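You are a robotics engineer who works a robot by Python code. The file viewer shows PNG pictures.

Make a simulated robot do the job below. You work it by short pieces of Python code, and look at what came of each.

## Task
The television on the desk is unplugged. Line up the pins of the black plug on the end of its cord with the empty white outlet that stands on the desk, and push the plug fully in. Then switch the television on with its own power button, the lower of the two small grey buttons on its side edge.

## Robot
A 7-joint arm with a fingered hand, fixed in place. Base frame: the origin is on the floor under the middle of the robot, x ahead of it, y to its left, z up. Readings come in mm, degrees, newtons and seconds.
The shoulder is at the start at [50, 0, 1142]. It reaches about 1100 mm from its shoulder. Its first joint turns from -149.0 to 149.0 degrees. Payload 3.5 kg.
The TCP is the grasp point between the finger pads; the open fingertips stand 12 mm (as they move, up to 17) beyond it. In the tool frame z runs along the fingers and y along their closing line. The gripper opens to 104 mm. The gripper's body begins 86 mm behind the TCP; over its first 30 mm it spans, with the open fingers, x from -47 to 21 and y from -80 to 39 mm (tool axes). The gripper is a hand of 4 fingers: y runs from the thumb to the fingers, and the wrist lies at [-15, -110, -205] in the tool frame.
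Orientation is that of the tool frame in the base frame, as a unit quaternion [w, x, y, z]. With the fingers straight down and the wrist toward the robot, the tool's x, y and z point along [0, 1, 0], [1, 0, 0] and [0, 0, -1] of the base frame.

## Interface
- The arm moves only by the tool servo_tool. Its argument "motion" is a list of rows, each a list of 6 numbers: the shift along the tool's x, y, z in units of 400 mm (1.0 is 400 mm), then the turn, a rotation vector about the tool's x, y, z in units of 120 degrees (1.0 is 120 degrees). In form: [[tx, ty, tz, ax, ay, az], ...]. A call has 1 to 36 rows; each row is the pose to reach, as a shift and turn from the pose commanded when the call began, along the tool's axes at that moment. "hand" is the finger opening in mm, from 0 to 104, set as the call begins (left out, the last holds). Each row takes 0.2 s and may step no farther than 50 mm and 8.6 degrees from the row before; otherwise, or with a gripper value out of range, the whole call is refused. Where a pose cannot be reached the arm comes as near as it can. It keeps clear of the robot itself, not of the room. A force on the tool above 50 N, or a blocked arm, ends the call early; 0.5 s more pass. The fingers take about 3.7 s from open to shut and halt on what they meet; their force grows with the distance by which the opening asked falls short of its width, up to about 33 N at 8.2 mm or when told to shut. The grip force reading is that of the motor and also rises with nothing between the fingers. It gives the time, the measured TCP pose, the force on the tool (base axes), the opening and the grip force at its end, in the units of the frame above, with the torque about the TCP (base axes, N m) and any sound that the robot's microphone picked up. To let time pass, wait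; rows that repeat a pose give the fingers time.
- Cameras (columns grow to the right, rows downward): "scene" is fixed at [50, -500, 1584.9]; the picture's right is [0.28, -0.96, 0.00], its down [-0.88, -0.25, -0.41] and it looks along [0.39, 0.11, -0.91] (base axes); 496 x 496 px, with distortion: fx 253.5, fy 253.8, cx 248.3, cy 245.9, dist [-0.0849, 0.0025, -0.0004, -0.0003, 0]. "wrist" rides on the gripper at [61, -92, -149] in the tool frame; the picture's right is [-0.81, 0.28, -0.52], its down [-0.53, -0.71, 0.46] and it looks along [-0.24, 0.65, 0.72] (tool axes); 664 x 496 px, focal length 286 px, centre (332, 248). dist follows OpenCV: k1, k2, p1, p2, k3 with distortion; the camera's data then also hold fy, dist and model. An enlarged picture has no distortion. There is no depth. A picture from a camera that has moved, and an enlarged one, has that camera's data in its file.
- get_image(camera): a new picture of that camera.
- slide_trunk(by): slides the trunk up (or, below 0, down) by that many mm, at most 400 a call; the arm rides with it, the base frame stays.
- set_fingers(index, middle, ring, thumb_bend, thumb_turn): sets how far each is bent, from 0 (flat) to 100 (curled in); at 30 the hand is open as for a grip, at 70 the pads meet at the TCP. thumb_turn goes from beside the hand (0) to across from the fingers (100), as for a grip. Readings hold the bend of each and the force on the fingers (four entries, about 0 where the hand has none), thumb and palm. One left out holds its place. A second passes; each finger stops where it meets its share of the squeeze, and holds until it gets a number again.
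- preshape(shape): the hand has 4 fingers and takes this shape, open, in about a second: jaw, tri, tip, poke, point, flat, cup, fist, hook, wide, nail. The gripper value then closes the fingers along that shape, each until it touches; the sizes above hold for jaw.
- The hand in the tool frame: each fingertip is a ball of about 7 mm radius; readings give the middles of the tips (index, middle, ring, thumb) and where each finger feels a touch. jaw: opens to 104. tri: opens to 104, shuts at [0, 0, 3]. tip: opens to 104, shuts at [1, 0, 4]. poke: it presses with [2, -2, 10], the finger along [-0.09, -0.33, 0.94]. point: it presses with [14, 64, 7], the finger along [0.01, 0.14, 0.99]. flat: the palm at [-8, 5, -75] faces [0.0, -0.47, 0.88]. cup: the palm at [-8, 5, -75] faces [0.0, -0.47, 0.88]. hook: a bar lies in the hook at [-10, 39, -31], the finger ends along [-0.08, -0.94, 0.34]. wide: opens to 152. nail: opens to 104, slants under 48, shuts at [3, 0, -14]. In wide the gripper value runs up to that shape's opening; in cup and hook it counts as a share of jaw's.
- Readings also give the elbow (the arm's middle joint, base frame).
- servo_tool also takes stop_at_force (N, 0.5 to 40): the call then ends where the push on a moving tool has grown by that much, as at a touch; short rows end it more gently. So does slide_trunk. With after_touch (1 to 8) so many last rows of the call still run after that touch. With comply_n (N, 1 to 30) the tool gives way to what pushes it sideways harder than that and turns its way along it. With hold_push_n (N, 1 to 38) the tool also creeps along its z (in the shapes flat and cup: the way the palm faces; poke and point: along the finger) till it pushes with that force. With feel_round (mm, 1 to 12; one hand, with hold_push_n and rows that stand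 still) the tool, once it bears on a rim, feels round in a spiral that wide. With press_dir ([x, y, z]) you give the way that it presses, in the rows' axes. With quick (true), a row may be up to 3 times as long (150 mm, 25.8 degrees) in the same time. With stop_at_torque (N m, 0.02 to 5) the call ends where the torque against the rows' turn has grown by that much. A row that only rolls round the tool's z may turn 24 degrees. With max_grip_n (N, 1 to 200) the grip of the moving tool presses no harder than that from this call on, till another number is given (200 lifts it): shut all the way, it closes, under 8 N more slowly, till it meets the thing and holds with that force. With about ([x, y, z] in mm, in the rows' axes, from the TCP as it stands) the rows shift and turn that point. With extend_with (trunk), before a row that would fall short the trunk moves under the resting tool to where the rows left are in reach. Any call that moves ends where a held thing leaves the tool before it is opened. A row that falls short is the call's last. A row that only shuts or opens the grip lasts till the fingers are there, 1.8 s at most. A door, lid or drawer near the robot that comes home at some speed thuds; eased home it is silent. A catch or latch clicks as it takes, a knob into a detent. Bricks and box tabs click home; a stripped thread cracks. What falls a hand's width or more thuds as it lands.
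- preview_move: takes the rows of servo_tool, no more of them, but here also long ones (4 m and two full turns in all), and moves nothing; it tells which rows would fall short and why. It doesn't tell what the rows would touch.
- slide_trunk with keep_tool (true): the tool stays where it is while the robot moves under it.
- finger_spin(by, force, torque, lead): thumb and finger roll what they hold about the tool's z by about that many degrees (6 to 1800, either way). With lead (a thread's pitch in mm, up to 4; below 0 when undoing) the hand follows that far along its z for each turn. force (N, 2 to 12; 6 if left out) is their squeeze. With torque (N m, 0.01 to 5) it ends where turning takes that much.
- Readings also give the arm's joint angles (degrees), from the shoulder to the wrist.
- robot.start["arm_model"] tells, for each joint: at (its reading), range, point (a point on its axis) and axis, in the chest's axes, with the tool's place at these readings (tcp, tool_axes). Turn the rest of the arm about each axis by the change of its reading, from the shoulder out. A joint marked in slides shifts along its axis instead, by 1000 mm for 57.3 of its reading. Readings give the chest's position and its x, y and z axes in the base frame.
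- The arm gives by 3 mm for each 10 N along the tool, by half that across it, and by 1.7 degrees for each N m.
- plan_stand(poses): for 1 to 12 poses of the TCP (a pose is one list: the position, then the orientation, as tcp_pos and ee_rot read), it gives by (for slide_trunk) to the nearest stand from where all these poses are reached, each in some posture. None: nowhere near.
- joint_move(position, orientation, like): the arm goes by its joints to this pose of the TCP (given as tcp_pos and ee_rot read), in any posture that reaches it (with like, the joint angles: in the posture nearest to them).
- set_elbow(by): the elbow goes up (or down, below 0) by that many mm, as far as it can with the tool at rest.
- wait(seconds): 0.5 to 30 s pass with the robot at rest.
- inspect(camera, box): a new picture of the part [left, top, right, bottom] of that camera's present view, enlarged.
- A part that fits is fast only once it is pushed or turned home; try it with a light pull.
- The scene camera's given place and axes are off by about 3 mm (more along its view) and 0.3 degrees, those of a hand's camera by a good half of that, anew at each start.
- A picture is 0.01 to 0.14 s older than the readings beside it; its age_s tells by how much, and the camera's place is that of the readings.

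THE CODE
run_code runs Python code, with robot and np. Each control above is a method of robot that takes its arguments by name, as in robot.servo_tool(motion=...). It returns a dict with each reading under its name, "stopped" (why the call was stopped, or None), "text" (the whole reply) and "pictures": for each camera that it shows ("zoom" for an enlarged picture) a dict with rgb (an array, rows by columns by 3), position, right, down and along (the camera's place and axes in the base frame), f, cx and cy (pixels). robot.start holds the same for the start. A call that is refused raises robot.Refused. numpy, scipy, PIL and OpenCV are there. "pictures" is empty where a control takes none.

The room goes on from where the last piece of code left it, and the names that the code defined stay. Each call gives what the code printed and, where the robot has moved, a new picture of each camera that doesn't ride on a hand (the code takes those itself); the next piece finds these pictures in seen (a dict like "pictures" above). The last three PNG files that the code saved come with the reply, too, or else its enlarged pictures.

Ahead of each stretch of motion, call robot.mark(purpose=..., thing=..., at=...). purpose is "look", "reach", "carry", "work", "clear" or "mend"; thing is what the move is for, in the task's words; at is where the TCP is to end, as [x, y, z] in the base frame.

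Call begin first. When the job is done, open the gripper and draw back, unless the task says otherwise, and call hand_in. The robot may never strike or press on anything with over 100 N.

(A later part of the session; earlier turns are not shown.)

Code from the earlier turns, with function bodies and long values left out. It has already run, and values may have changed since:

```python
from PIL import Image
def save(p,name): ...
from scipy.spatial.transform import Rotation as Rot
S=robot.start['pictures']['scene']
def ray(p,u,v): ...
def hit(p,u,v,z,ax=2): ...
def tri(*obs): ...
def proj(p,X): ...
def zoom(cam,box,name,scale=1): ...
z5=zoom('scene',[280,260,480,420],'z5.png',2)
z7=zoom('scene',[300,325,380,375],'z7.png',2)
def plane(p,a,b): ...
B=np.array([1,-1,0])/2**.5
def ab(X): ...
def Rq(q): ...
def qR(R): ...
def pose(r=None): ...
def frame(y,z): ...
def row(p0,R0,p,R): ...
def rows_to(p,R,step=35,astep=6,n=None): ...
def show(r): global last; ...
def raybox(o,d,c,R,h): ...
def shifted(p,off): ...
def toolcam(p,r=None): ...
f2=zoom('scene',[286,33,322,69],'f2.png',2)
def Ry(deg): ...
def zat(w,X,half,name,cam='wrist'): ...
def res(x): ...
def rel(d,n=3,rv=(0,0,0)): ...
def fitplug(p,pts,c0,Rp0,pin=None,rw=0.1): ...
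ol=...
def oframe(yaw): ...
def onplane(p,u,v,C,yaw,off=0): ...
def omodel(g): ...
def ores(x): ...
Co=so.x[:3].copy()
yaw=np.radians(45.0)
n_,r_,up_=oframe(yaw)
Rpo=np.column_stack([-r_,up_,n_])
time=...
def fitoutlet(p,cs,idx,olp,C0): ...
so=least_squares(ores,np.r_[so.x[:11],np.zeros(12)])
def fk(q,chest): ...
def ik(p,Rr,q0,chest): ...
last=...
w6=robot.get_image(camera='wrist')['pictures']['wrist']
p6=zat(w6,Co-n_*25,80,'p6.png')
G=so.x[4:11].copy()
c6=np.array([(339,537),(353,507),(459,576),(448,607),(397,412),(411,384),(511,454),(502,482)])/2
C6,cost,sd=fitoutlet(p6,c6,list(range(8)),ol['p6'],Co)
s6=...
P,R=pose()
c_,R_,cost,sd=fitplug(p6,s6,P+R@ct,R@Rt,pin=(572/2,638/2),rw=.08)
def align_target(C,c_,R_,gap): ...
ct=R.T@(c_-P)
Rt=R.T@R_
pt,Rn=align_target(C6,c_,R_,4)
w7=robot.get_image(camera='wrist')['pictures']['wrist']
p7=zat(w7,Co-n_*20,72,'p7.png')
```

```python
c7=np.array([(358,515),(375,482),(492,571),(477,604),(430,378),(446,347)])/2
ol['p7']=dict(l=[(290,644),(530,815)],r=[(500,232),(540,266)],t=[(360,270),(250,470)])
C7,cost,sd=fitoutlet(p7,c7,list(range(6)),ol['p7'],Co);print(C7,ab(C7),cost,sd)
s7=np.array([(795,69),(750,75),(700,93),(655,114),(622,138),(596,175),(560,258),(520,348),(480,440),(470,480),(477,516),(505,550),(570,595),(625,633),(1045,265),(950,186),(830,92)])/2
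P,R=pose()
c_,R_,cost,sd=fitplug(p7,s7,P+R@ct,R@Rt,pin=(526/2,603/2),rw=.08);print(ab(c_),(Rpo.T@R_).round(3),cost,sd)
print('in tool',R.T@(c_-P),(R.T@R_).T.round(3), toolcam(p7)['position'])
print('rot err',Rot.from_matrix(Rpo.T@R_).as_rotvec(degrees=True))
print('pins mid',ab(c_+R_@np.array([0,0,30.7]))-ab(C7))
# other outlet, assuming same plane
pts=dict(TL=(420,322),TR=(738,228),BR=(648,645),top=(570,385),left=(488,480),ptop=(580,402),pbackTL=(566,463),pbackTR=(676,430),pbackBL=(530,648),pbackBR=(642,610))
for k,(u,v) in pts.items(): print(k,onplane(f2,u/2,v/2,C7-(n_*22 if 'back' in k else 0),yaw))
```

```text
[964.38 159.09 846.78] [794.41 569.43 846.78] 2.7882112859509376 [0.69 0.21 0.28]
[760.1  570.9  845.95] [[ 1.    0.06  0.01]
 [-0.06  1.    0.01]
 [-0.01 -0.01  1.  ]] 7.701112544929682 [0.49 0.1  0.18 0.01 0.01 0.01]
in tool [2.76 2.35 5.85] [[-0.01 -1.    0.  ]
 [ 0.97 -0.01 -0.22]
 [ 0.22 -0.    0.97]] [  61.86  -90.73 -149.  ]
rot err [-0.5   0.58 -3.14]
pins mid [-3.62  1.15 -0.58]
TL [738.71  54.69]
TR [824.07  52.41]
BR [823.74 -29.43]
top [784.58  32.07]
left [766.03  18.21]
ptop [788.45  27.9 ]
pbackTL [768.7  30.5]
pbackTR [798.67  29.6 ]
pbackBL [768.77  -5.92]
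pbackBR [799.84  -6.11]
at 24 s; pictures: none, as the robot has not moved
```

```python
ct=R.T@(c_-P);Rt=R.T@R_
Rc=R_@Rot.from_rotvec([0,0,0.6],degrees=True).as_matrix()
m=[]
for gap in (2.5,1.5,0,-2,-4,-6,-8):
    pt,Rn=align_target(C7,c_,Rc,gap);m.append(row(P,R,pt,Rn))
pseat,_=align_target(C7,c_,Rc,-18.7);print('seat',pseat,ab(pseat))
robot.mark(purpose='work',thing='black plug into the white outlet',at=[float(v) for v in pseat])
show(robot.servo_tool(motion=m,stop_at_force=6))
print('to go',ab(pseat)-ab(pose()[0]))
w8=robot.get_image(camera='wrist')['pictures']['wrist'];r8=last
p8=zat(w8,Co-n_*16,72,'p8.png')
```

```text
seat [949.76 147.82 845.39] [776.1  567.06 845.39]
stopped stopped in row 7: the force on the tool changed by as much as was asked; the commanded pose now lies on the row's line, as far along as the tool got
time 26.5
tcp_pos [938.8, 137.7, 846.2]
ee_rot [-0.241, 0.722, 0.296, 0.577]
force [-1.7, -2.3, -1.2]
moment [-0.03, 0.05, 0.0]
grip_width 25.9
grasp_force 33.2
bend [59.0, 59.0, 100.0, 58.0, 100.0]
finger forces [17.5, 15.4, 0.0, 0.1, 32.1, 0.0]
fingertips [[10.3, 21.9, 4.2], [-10.3, 21.9, 3.3], [-25.4, -4.5, -66.7], [1.3, -21.5, 3.9]]
joint angles [-6.1, 87.1, 7.8, 7.8, 9.0, -7.4, 73.5]
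* touch [[9.7, 17.6, 4.2], [-9.7, 18.0, 3.1], None, [1.1, -18.5, 2.9]]
* joints allow a turn about the tool's z of [150.0, 0.0]
* stopped in row 7 the force on the tool changed by as much as was asked; the commanded pose now lies on the row's line, as far along as the tool got
to go [14.9   0.6  -0.81]
at 26 s; pictures: scene, p8.png
```

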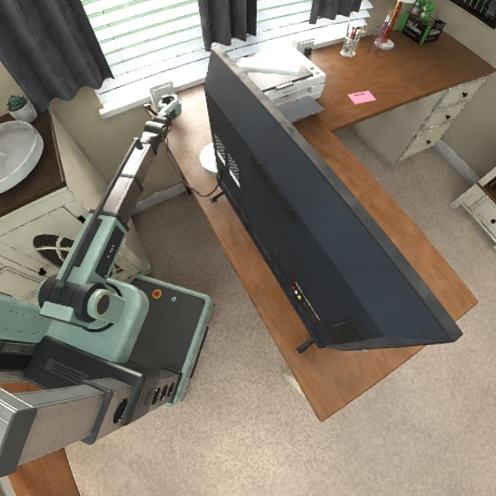

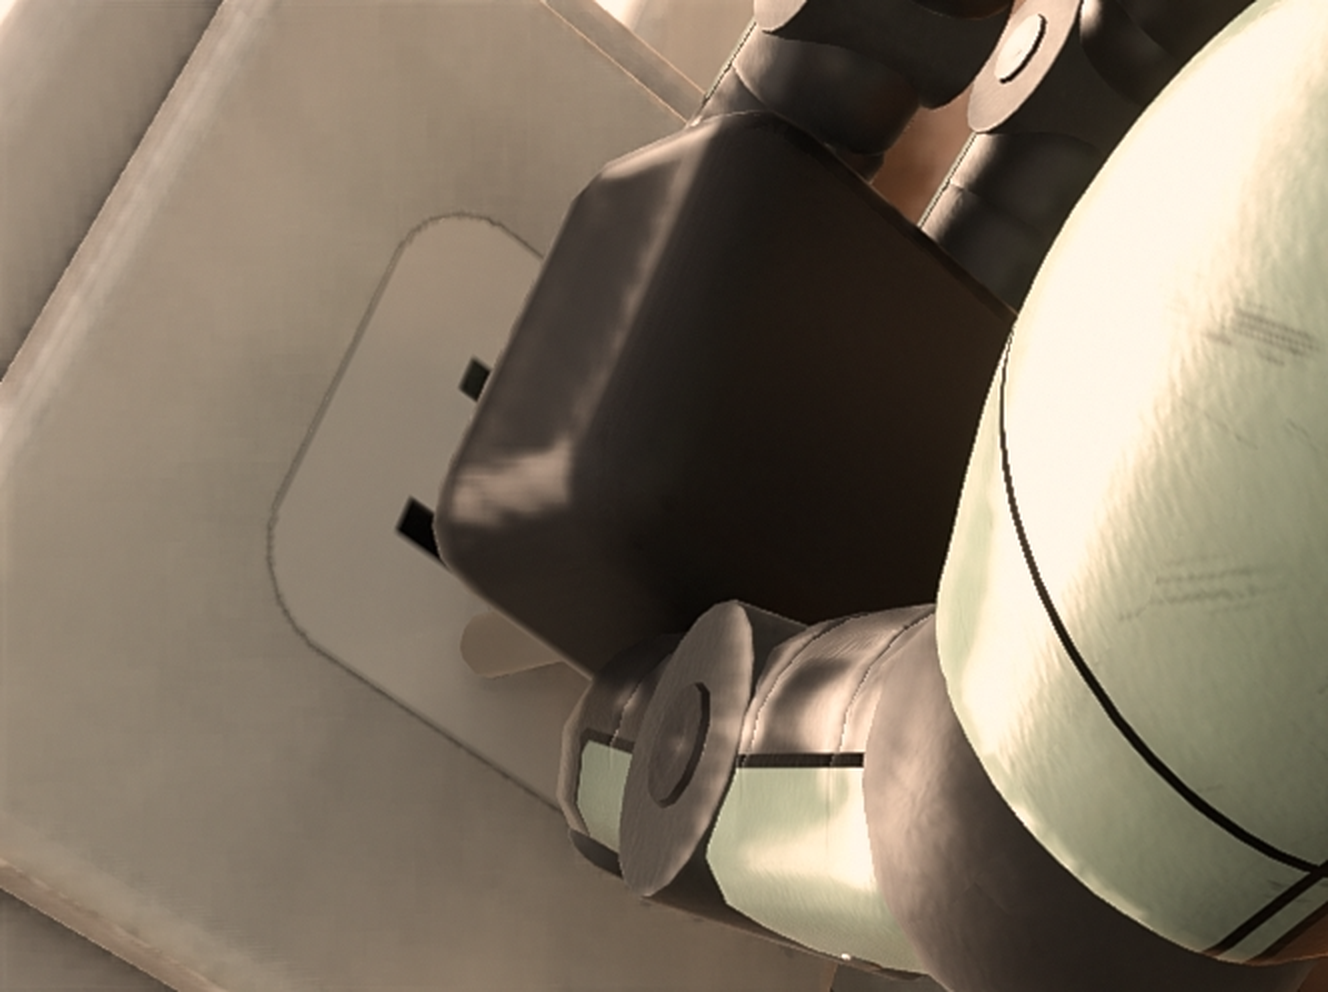

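```python
c8=np.array([(395,530),(411,496),(458,390),(473,356)])/2
ol['p8']=dict(l=[(330,661),(540,797)],r=[(520,241),(538,256)],t=[(385,280),(287,480)])
C8,cost,sd=fitoutlet(p8,c8,[0,1,4,5],ol['p8'],Co);print(C8,ab(C8),cost,sd)
s8=np.array([(765,110),(720,117),(680,133),(640,150),(606,166),(574,202),(540,275),(495,370),(447,473),(434,515),(441,555),(470,593),(530,637),(585,675),(1010,312),(920,232),(800,131)])/2
P,R=pose()
c_,R_,cost,sd=fitplug(p8,s8,P+R@ct,R@Rt,pin=(492/2,646/2),rw=.08);print(ab(c_),cost,sd)
print('in tool',R.T@(c_-P),(R.T@R_).T.round(3), toolcam(p8)['position'])
print('rot err',Rot.from_matrix(Rpo.T@R_).as_rotvec(degrees=True))
for xx in (9.5,0,-9.5): print('pins',ab(c_+R_@np.array([xx,0,30.7]))-ab(C8))
p8b=zat(w8,C8-r_*10,30,'p8b.png')
```

```text
[965.07 159.85 845.54] [795.44 569.38 845.54] 1.6939346759098448 [0.81 0.23 0.35]
[765.81 566.99 846.67] 4.311898435783831 [0.49 0.1  0.2  0.01 0.01 0.01]
in tool [1.46 0.51 4.39] [[ 0.01 -1.    0.  ]
 [ 0.97  0.01 -0.22]
 [ 0.22  0.    0.98]] [  60.9   -92.17 -149.93]
rot err [-0.12 -0.27  0.72]
pins [  1.11 -11.75   1.32]
pins [ 1.07 -2.25  1.2 ]
pins [1.02 7.25 1.08]
at 26 s; pictures: p8b.png
```

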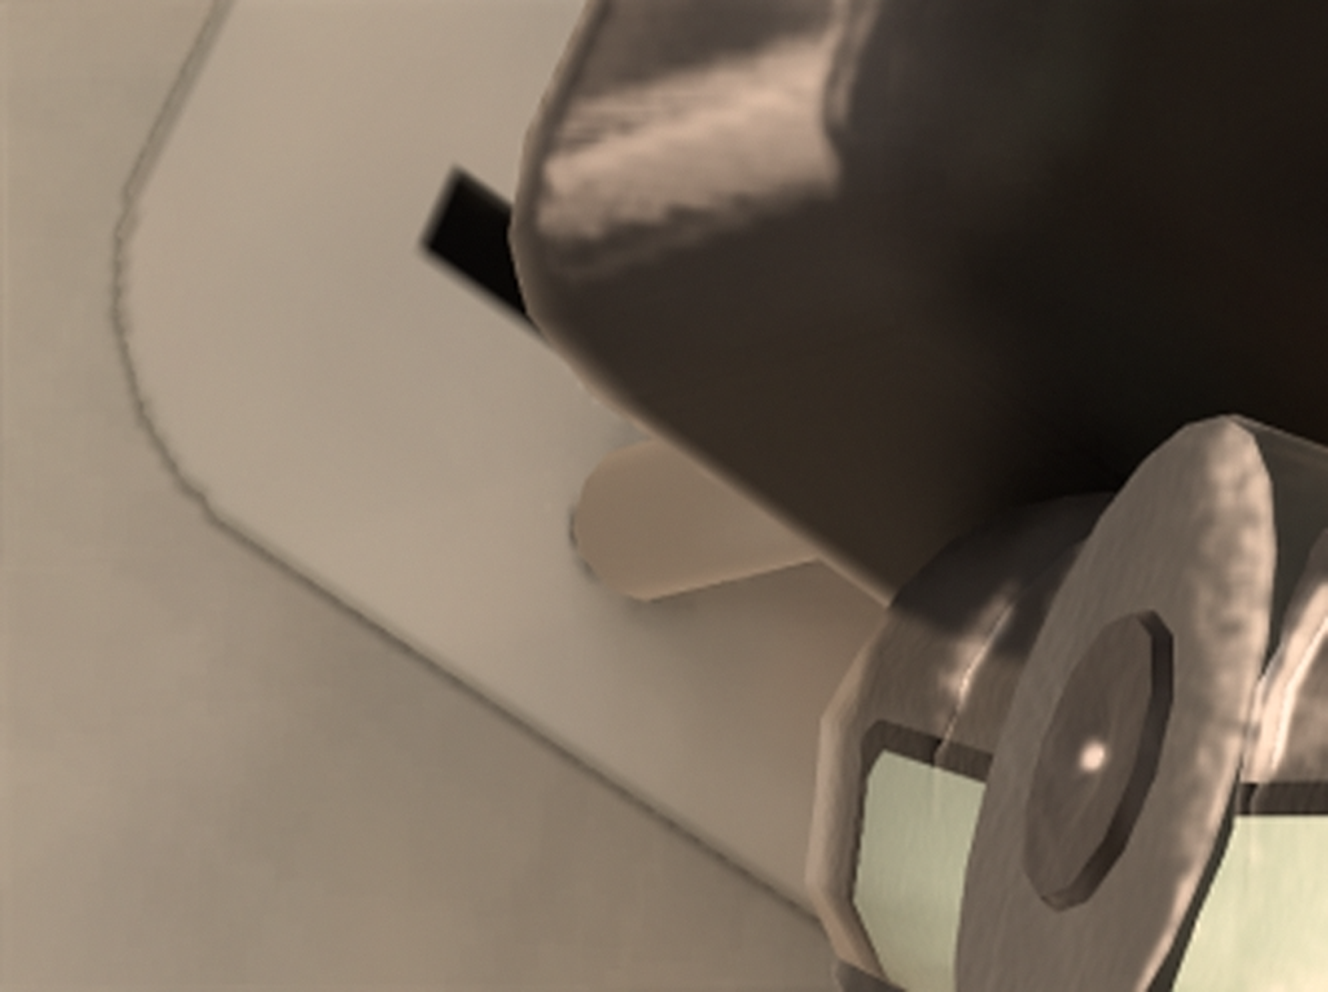

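```python
P,R=pose();a_touch=ab(P)[0]
d1=R.T@(-1.0*n_+1.0*r_-0.6*up_);d2=R.T@(-0.8*n_+2.5*r_-1.4*up_)
show(robot.servo_tool(motion=rel(d1,1)+rel(d2,1),stop_at_force=10))
print(ab(pose()[0])-ab(P))
p9=zat(w8,Co-n_*16,72,'p9.png')
pd=[float(v) for v in pose()[1].T@n_]
show(robot.servo_tool(motion=[[0]*6]*10,hold_push_n=22,feel_round=4,press_dir=pd))
print(last['text'][:400]);print(ab(pose()[0])-ab(P))
w10=robot.get_image(camera='wrist')['pictures']['wrist']
p10=zat(w10,Co-n_*10,72,'p10.png')
```

```text
stopped None
time 27.4
tcp_pos [941.5, 137.3, 845.0]
ee_rot [-0.241, 0.723, 0.296, 0.576]
force [0.5, 0.0, -1.5]
moment [-0.02, 0.08, 0.05]
grip_width 25.9
grasp_force 32.7
bend [59.0, 59.0, 100.0, 58.0, 100.0]
finger forces [17.2, 14.9, 0.1, 0.0, 32.1, 0.1]
fingertips [[10.3, 21.9, 4.2], [-10.3, 21.9, 3.3], [-25.4, -4.5, -66.7], [1.3, -21.5, 3.9]]
joint angles [-6.0, 86.9, 7.8, 7.8, 10.1, -7.3, 72.4]
* touch [[10.4, 18.2, 4.3], [-9.9, 18.4, 2.8], None, [1.2, -17.9, 2.7]]
* joints allow a turn about the tool's z of [150.0, 0.0]
[ 1.63  2.19 -1.2 ]
stopped stopped in row 10: it sank and bears again, or is held from two sides; the commanded pose is now the measured one
time 35.3
tcp_pos [951.6, 147.6, 845.4]
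ee_rot [-0.237, 0.724, 0.297, 0.576]
force [-3.2, -5.2, -0.7]
moment [-0.01, 0.04, 0.04]
grip_width 26.4
grasp_force 33.6
bend [59.0, 59.0, 100.0, 58.0, 100.0]
finger forces [15.8, 17.1, 0.1, 0.0, 31.9, 0.1]
fingertips [[8.6, 21.7, 4.0], [-10.3, 21.9, 3.3], [-25.4, -4.5, -66.7], [-1.1, -22.0, 3.7]]
joint angles [-6.9, 87.1, 8.2, 8.2, -0.1, -7.5, 82.2]
* mean force [-6.79, -6.72, -0.92]
* touch [[7.9, 18.4, 3.8], [-9.8, 18.5, 3.3], None, [-0.8, -17.9, 2.6]]
* joints allow a turn about the tool's z of [150.0, 0.0]
* the tool went since the first touch [6.4, 6.6, 0.9]
* stopped in row 10 it sank and bears again, or is held from two sides; the commanded pose is now the measured one
time: 35.3
tcp_pos: [951.6, 147.6, 845.4]
ee_rot: [-0.237, 0.724, 0.297, 0.576]
force: [-3.2, -5.2, -0.7]
mean force: [-6.79, -6.72, -0.92]
moment: [-0.01, 0.04, 0.04]
grip_width: 26.4
grasp_force: 33.6
shape: tri
bend: [59.0, 59.0, 100.0, 58.0, 100.0]
finger forces: [15.8, 17.1, 0.1, 0.0, 31.9, 0.1]
fingertips: [[8.6, 21.7, 4.0], [-10.3, 21.9, 3.3], [-25.4, -4.5, -66.7], [-1.1, -22.0, 3.7]]
touch
[16.05  2.05 -0.8 ]
at 35 s; pictures: scene, p9.png, p10.png
```

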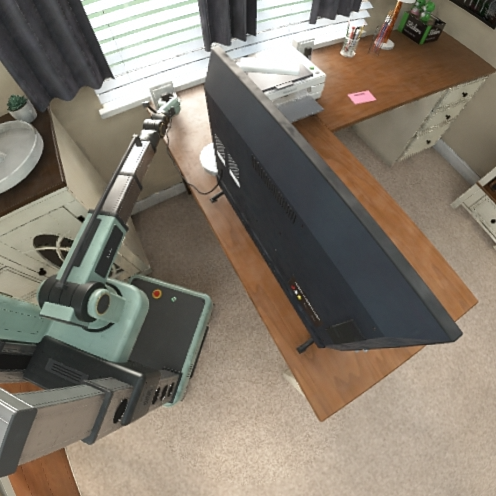

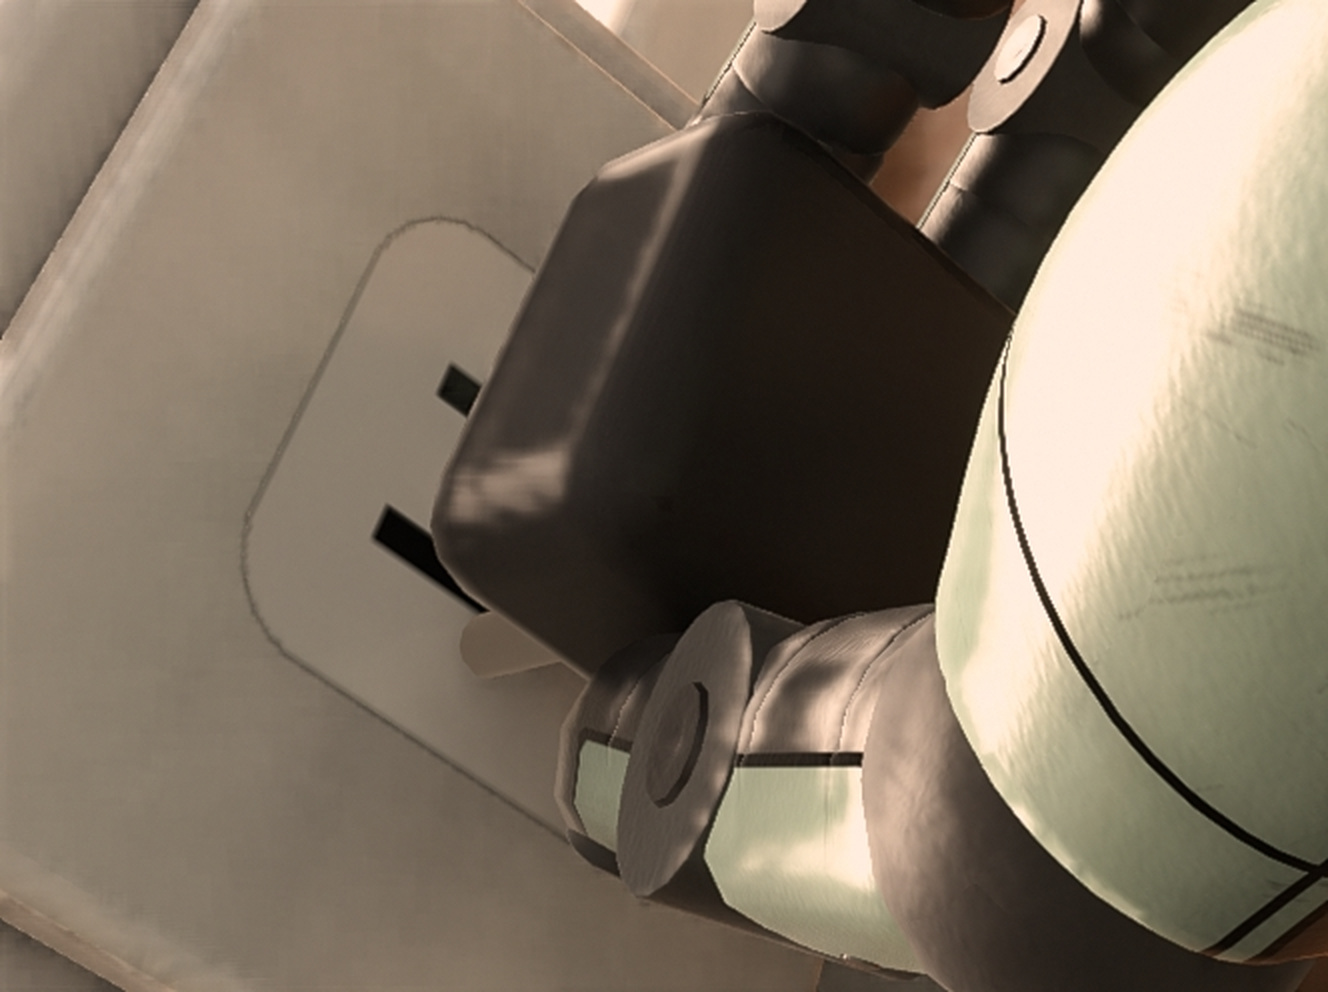

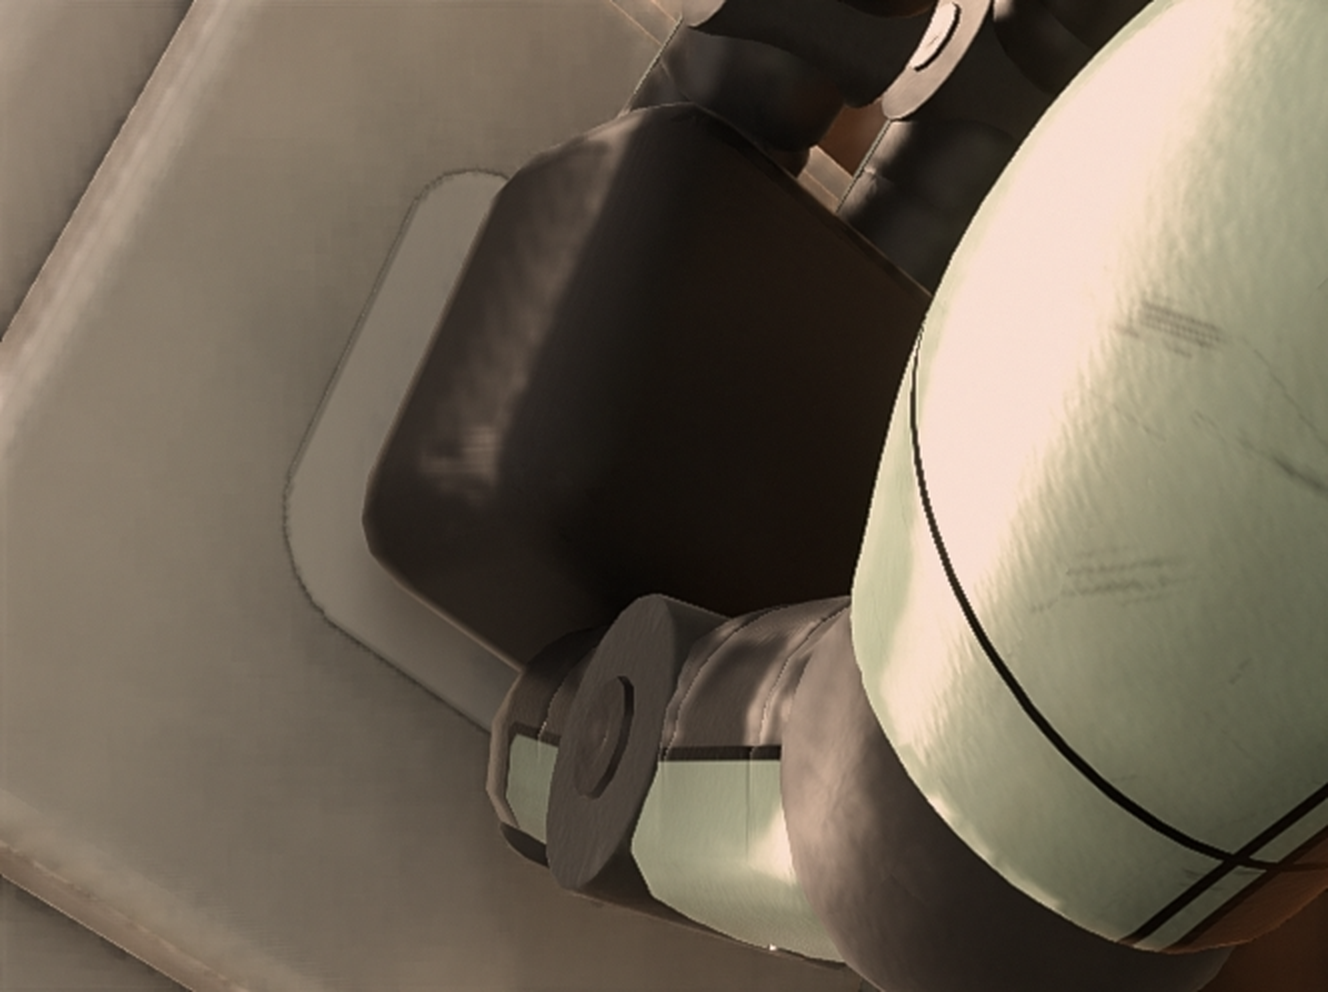

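```python
s10=np.array([(690,102),(650,107),(610,122),(570,140),(532,158),(500,195),(466,270),(420,370),(375,468),(362,510),(369,549),(398,587),(460,630),(518,668),(928,297),(840,219),(725,122)])/2
P,R=pose()
c_,R_,cost,sd=fitplug(p10,s10,P+R@ct,Rpo,rw=.015);print(ab(c_),cost,sd)
print('in tool',R.T@(c_-P), toolcam(p10)['position'])
print('rot err',Rot.from_matrix(Rpo.T@R_).as_rotvec(degrees=True))
for gap in (0,1,2,3,4):
    C=c_+n_*(12+gap)
    print(gap,'left',[onplane(p10,u/2,v/2,C,yaw)[0].round(2) for u,v in [(350,637),(470,720)]],'top',[onplane(p10,u/2,v/2,C,yaw)[1].round(2) for u,v in [(398,240),(305,440)]],G[5:])
f10=zoom('scene',[150,85,180,115],'f10.png',2)
```

```text
[781.4  569.81 846.33] 7.126488151396414 [0.56 0.11 0.24 0.01 0.01 0.01]
in tool [1.84 1.27 3.84] [  62.23  -91.51 -149.57]
rot err [ 0.51 -0.41  0.11]
0 left [np.float64(-20.59), np.float64(-20.53)] top [np.float64(23.23), np.float64(23.23)] [19.17 21.63]
1 left [np.float64(-20.09), np.float64(-20.04)] top [np.float64(22.75), np.float64(22.76)] [19.17 21.63]
2 left [np.float64(-19.6), np.float64(-19.54)] top [np.float64(22.28), np.float64(22.28)] [19.17 21.63]
3 left [np.float64(-19.1), np.float64(-19.05)] top [np.float64(21.8), np.float64(21.81)] [19.17 21.63]
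4 left [np.float64(-18.61), np.float64(-18.55)] top [np.float64(21.32), np.float64(21.33)] [19.17 21.63]
at 35 s; pictures: f10.png
```

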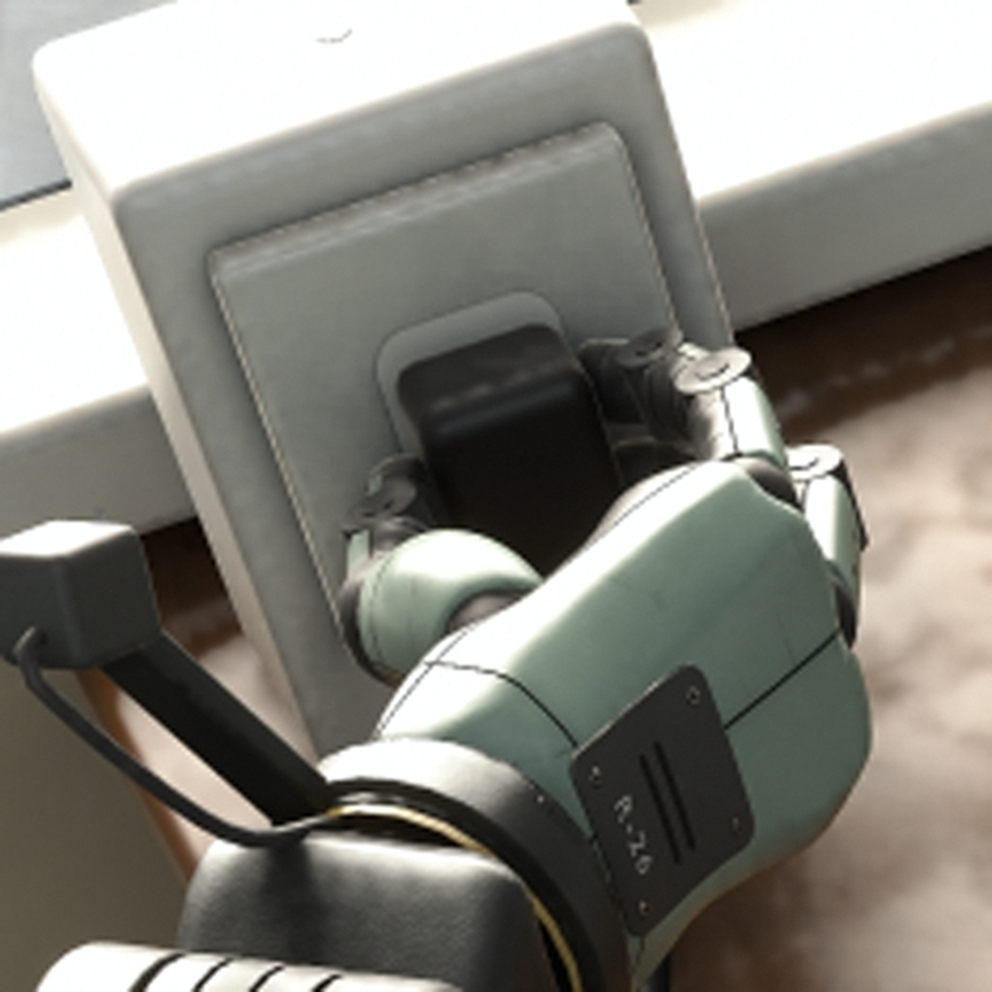

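```python
P,R=pose();pd=[float(v) for v in R.T@n_]
show(robot.servo_tool(motion=[[0]*6]*10,hold_push_n=34,press_dir=pd))
print(ab(pose()[0])-ab(P))
w11=robot.get_image(camera='wrist')['pictures']['wrist']
p11=zat(w10,Co-n_*10,72,'p11.png')
f11=zoom('scene',[150,85,180,115],'f11.png',2)
```

```text
stopped None
time 37.5
tcp_pos [955.6, 149.0, 847.5]
ee_rot [-0.235, 0.726, 0.294, 0.575]
force [-23.3, -23.4, -1.4]
moment [0.04, 0.1, -0.03]
grip_width 26.5
grasp_force 33.1
bend [59.0, 59.0, 100.0, 58.0, 100.0]
finger forces [20.7, 18.1, 0.0, 0.0, 35.9, 0.0]
fingertips [[7.7, 22.6, 2.9], [-10.7, 22.0, 2.4], [-25.4, -4.5, -66.7], [-2.0, -22.8, 1.6]]
joint angles [-7.4, 87.1, 8.4, 8.4, -5.9, -7.7, 88.2]
* mean force [-18.06, -17.26, -1.89]
* touch [[7.7, 18.4, 4.7], [-11.3, 18.1, 2.7], None, [-1.7, -18.0, 2.0]]
* joints allow a turn about the tool's z of [150.0, -290.0]
* heard snap
[3.82 1.84 2.1 ]
at 38 s; pictures: scene, p11.png, f11.png
```

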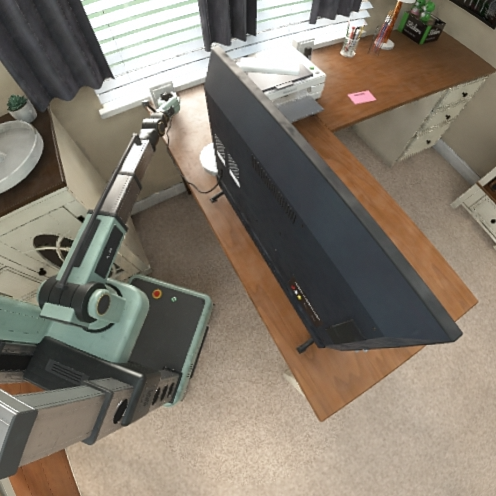

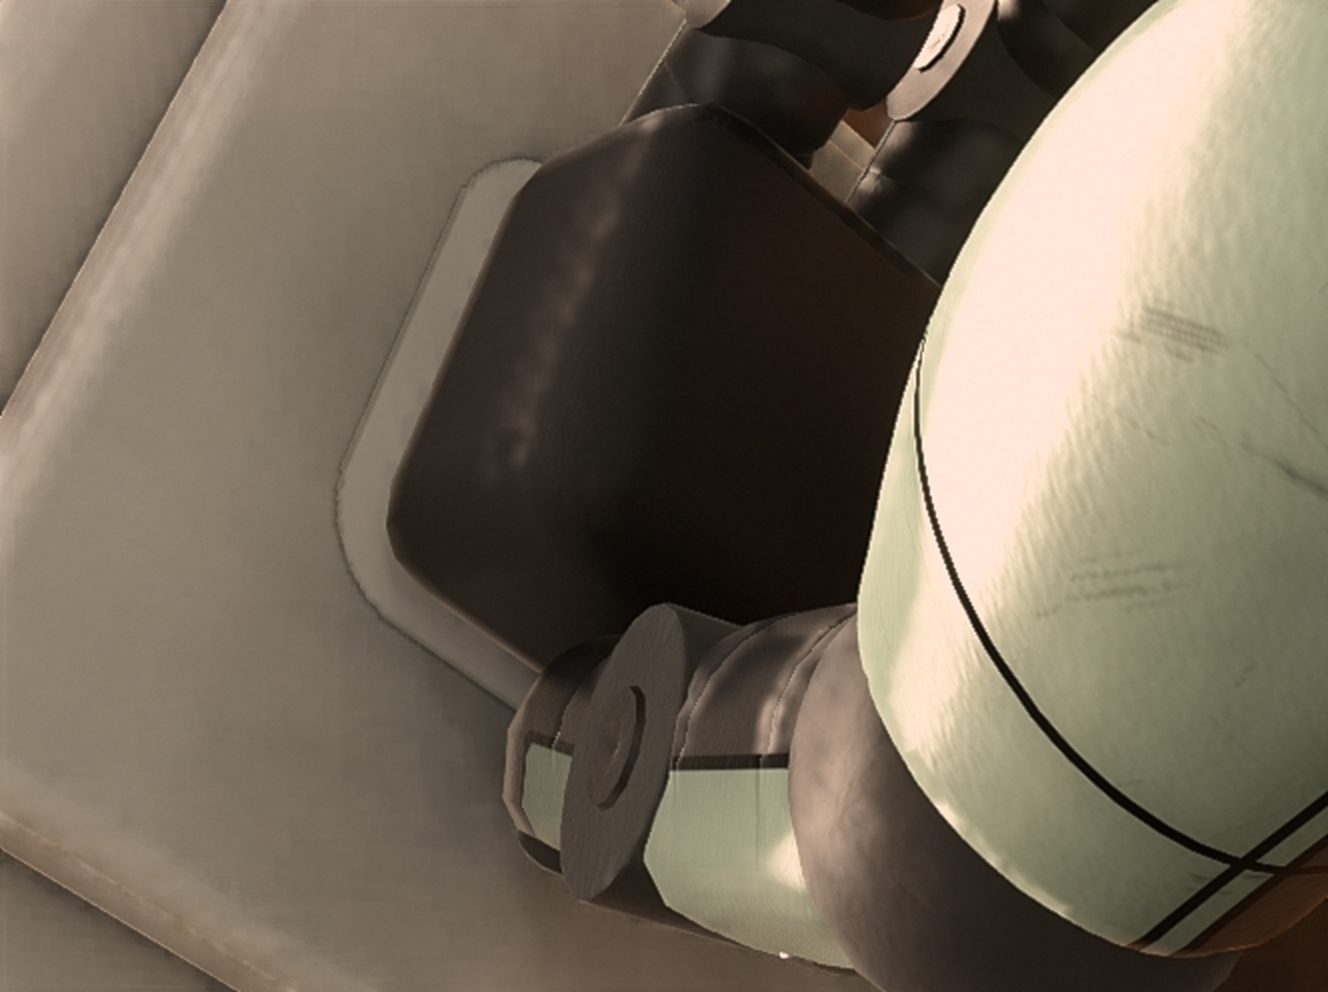

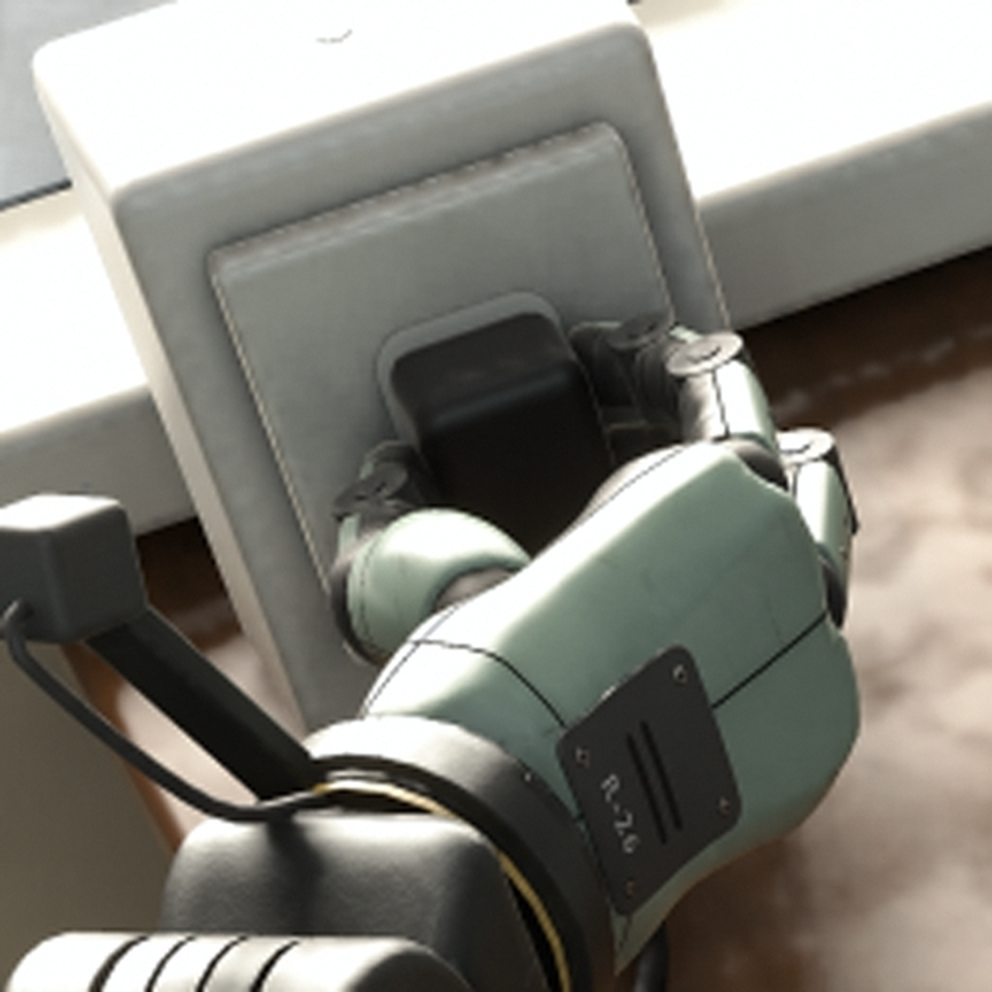

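```python
s11=np.array([(700,103),(660,109),(620,125),(580,143),(545,161),(516,198),(484,272),(440,375),(398,472),(387,515),(394,551),(420,587),(480,630),(538,668),(936,281),(850,206),(735,120)])/2
P,R=pose()
c_,R_,cost,sd=fitplug(p11,s11,P+R@ct,Rpo,rw=.015);print(ab(c_),cost,Rot.from_matrix(Rpo.T@R_).as_rotvec(degrees=True))
for gap in (0,1,2):
    C=c_+n_*(12+gap)
    print(gap,'left',[onplane(p11,u/2,v/2,C,yaw)[0].round(2) for u,v in [(400,634),(495,699)]],'top',[onplane(p11,u/2,v/2,C,yaw)[1].round(2) for u,v in [(443,235),(353,440)]],G[5:])
show(robot.servo_tool(motion=rel(R.T@(-7*n_),3)))
print(ab(pose()[0])-ab(P))
```

```text
[785.05 569.5  845.5 ] 8.492244255445211 [ 0.98 -0.6  -0.7 ]
0 left [np.float64(-19.37), np.float64(-19.27)] top [np.float64(21.59), np.float64(21.56)] [19.17 21.63]
1 left [np.float64(-18.85), np.float64(-18.75)] top [np.float64(21.09), np.float64(21.05)] [19.17 21.63]
2 left [np.float64(-18.33), np.float64(-18.23)] top [np.float64(20.58), np.float64(20.55)] [19.17 21.63]
stopped None
time 38.6
tcp_pos [955.2, 148.6, 847.4]
ee_rot [-0.236, 0.725, 0.296, 0.576]
force [-13.8, -14.9, -2.5]
moment [0.03, 0.1, 0.05]
grip_width 26.5
grasp_force 33.3
bend [59.0, 59.0, 100.0, 58.0, 100.0]
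finger forces [17.1, 17.6, 0.0, 0.0, 34.2, 0.1]
fingertips [[7.7, 22.6, 2.9], [-10.7, 22.0, 2.4], [-25.4, -4.5, -66.7], [-2.0, -22.8, 1.6]]
joint angles [-7.2, 87.2, 8.3, 8.3, -3.7, -7.7, 85.9]
* touch [[7.6, 17.6, 4.1], [-11.3, 18.0, 3.3], None, [-2.1, -18.0, 4.1]]
* joints allow a turn about the tool's z of [150.0, 0.0]
[-0.57  0.   -0.1 ]
at 39 s; pictures: scene
```

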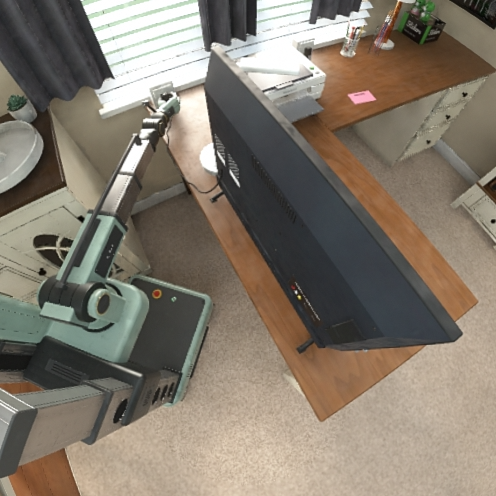

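```python
r=robot.servo_tool(motion=rel(R.T@(-9*n_),3));last=r
F=np.array(r['force'])@n_;print(F,r['force'],ab(pose()[0])-ab(P))
d=float(np.clip((3.5-F)/2.0,0,5))
if d>0.5:
    show(robot.servo_tool(motion=rel(R.T@(-d*n_),2)))
    print(d,np.array(last['force'])@n_,ab(pose()[0])-ab(P))
p12=zat(w10,Co-n_*10,72,'p12.png')
```

```text
-3.181980515339464 [-1.3, -3.2, -0.1] [ 0.57 -0.71 -1.5 ]
stopped None
time 40.2
tcp_pos [955.2, 149.5, 845.6]
ee_rot [-0.236, 0.723, 0.298, 0.577]
force [2.2, 3.4, 1.0]
moment [-0.03, -0.05, 0.01]
grip_width 26.3
grasp_force 33.6
bend [58.0, 59.0, 100.0, 58.0, 100.0]
finger forces [15.1, 15.2, 0.0, 0.1, 30.2, 0.0]
fingertips [[7.2, 21.6, 4.3], [-9.5, 22.1, 2.8], [-25.4, -4.5, -66.7], [0.6, -22.3, 2.9]]
joint angles [-7.0, 87.1, 8.3, 8.3, -0.3, -7.2, 82.3]
* touch [[8.0, 17.6, 4.8], [-9.0, 18.3, 3.1], None, [-0.5, -18.0, 3.5]]
* joints allow a turn about the tool's z of [150.0, 0.0]
3.340990257669732 3.9597979746446663 [ 0.07 -0.64 -1.9 ]
at 40 s; pictures: scene, p12.png
```

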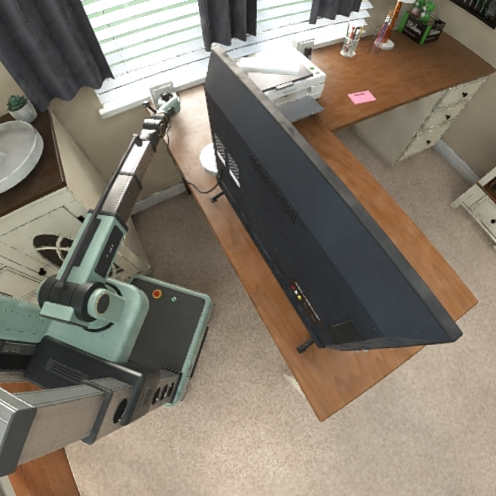

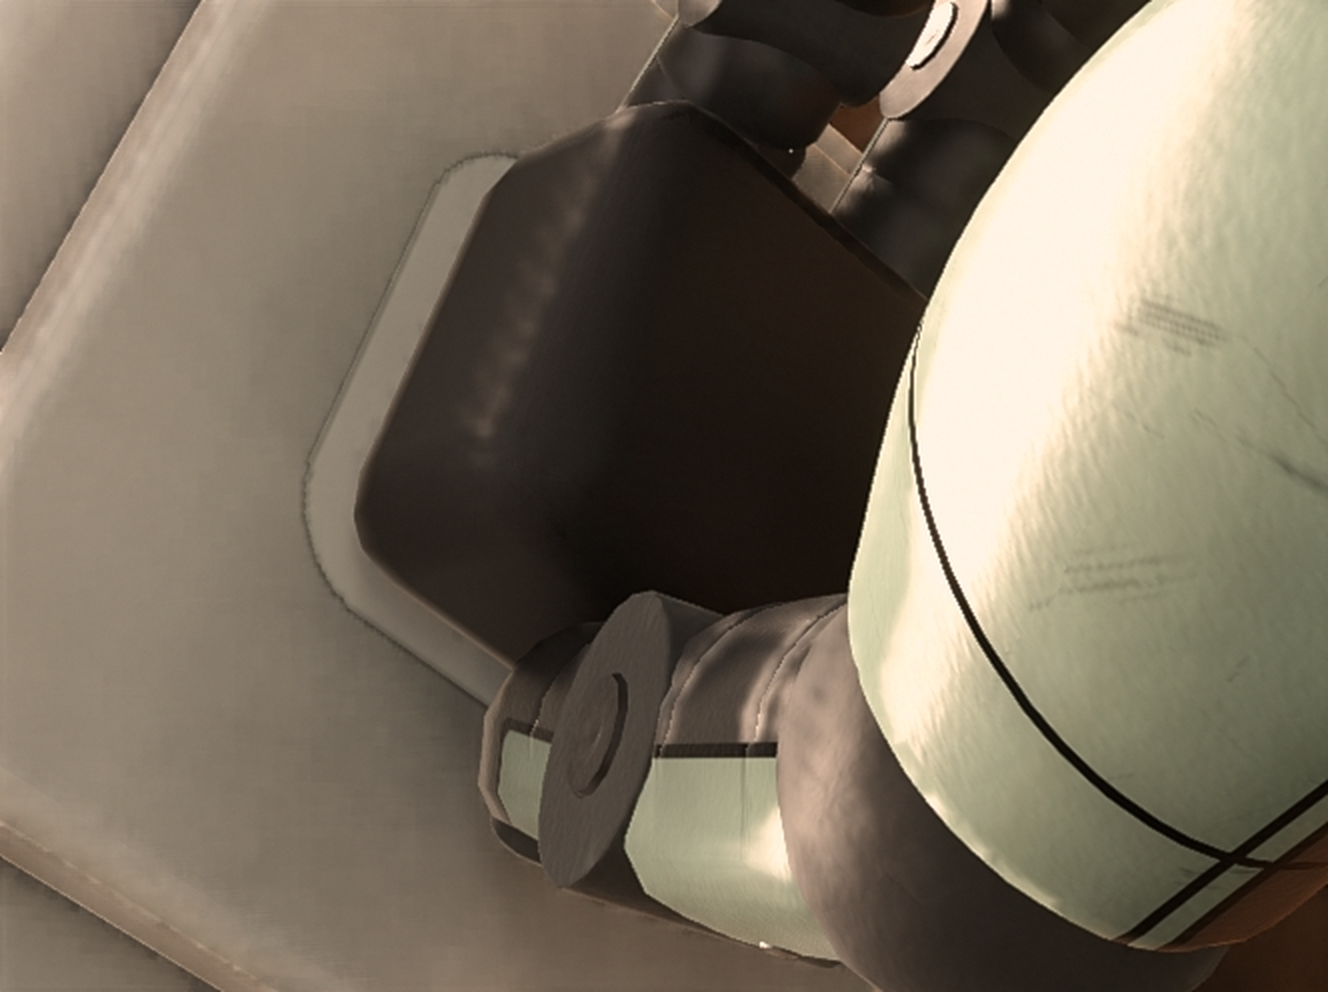

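```python
def onab(p,u,v,val,ax):
    o,d=ray(p,u,v);return ab(o+d*(val-o@ax)/(d@ax))
for bb in (615,625,635,645):
    print(bb,'corner',onab(z7,248,249,bb,B),'low',onab(z7,342,261,bb,B),'up',onab(z7,394,261,bb,B),'top',onab(z5,397,239,bb,B))
g1=zoom('scene',[0,180,220,400],'g1.png',2)
g2=zoom('scene',[346,346,374,374],'g2.png',2)
Image.fromarray(S['rgb'][180:420,0:240]).resize((960,960),Image.LANCZOS).save('g0.png')
```

```text
615 corner [-431.76  615.    855.35] low [-438.31  615.    952.26] up [-438.68  615.    999.19] top [-434.09  615.   1273.46]
625 corner [-436.78  625.    823.08] low [-443.62  625.    924.28] up [-444.01  625.    973.29] top [-439.22  625.   1259.68]
635 corner [-441.81  635.    790.81] low [-448.94  635.    896.3 ] up [-449.33  635.    947.38] top [-444.35  635.   1245.91]
645 corner [-446.83  645.    758.55] low [-454.25  645.    868.32] up [-454.66  645.    921.48] top [-449.47  645.   1232.13]
at 40 s; pictures: g1.png, g2.png, g0.png
```

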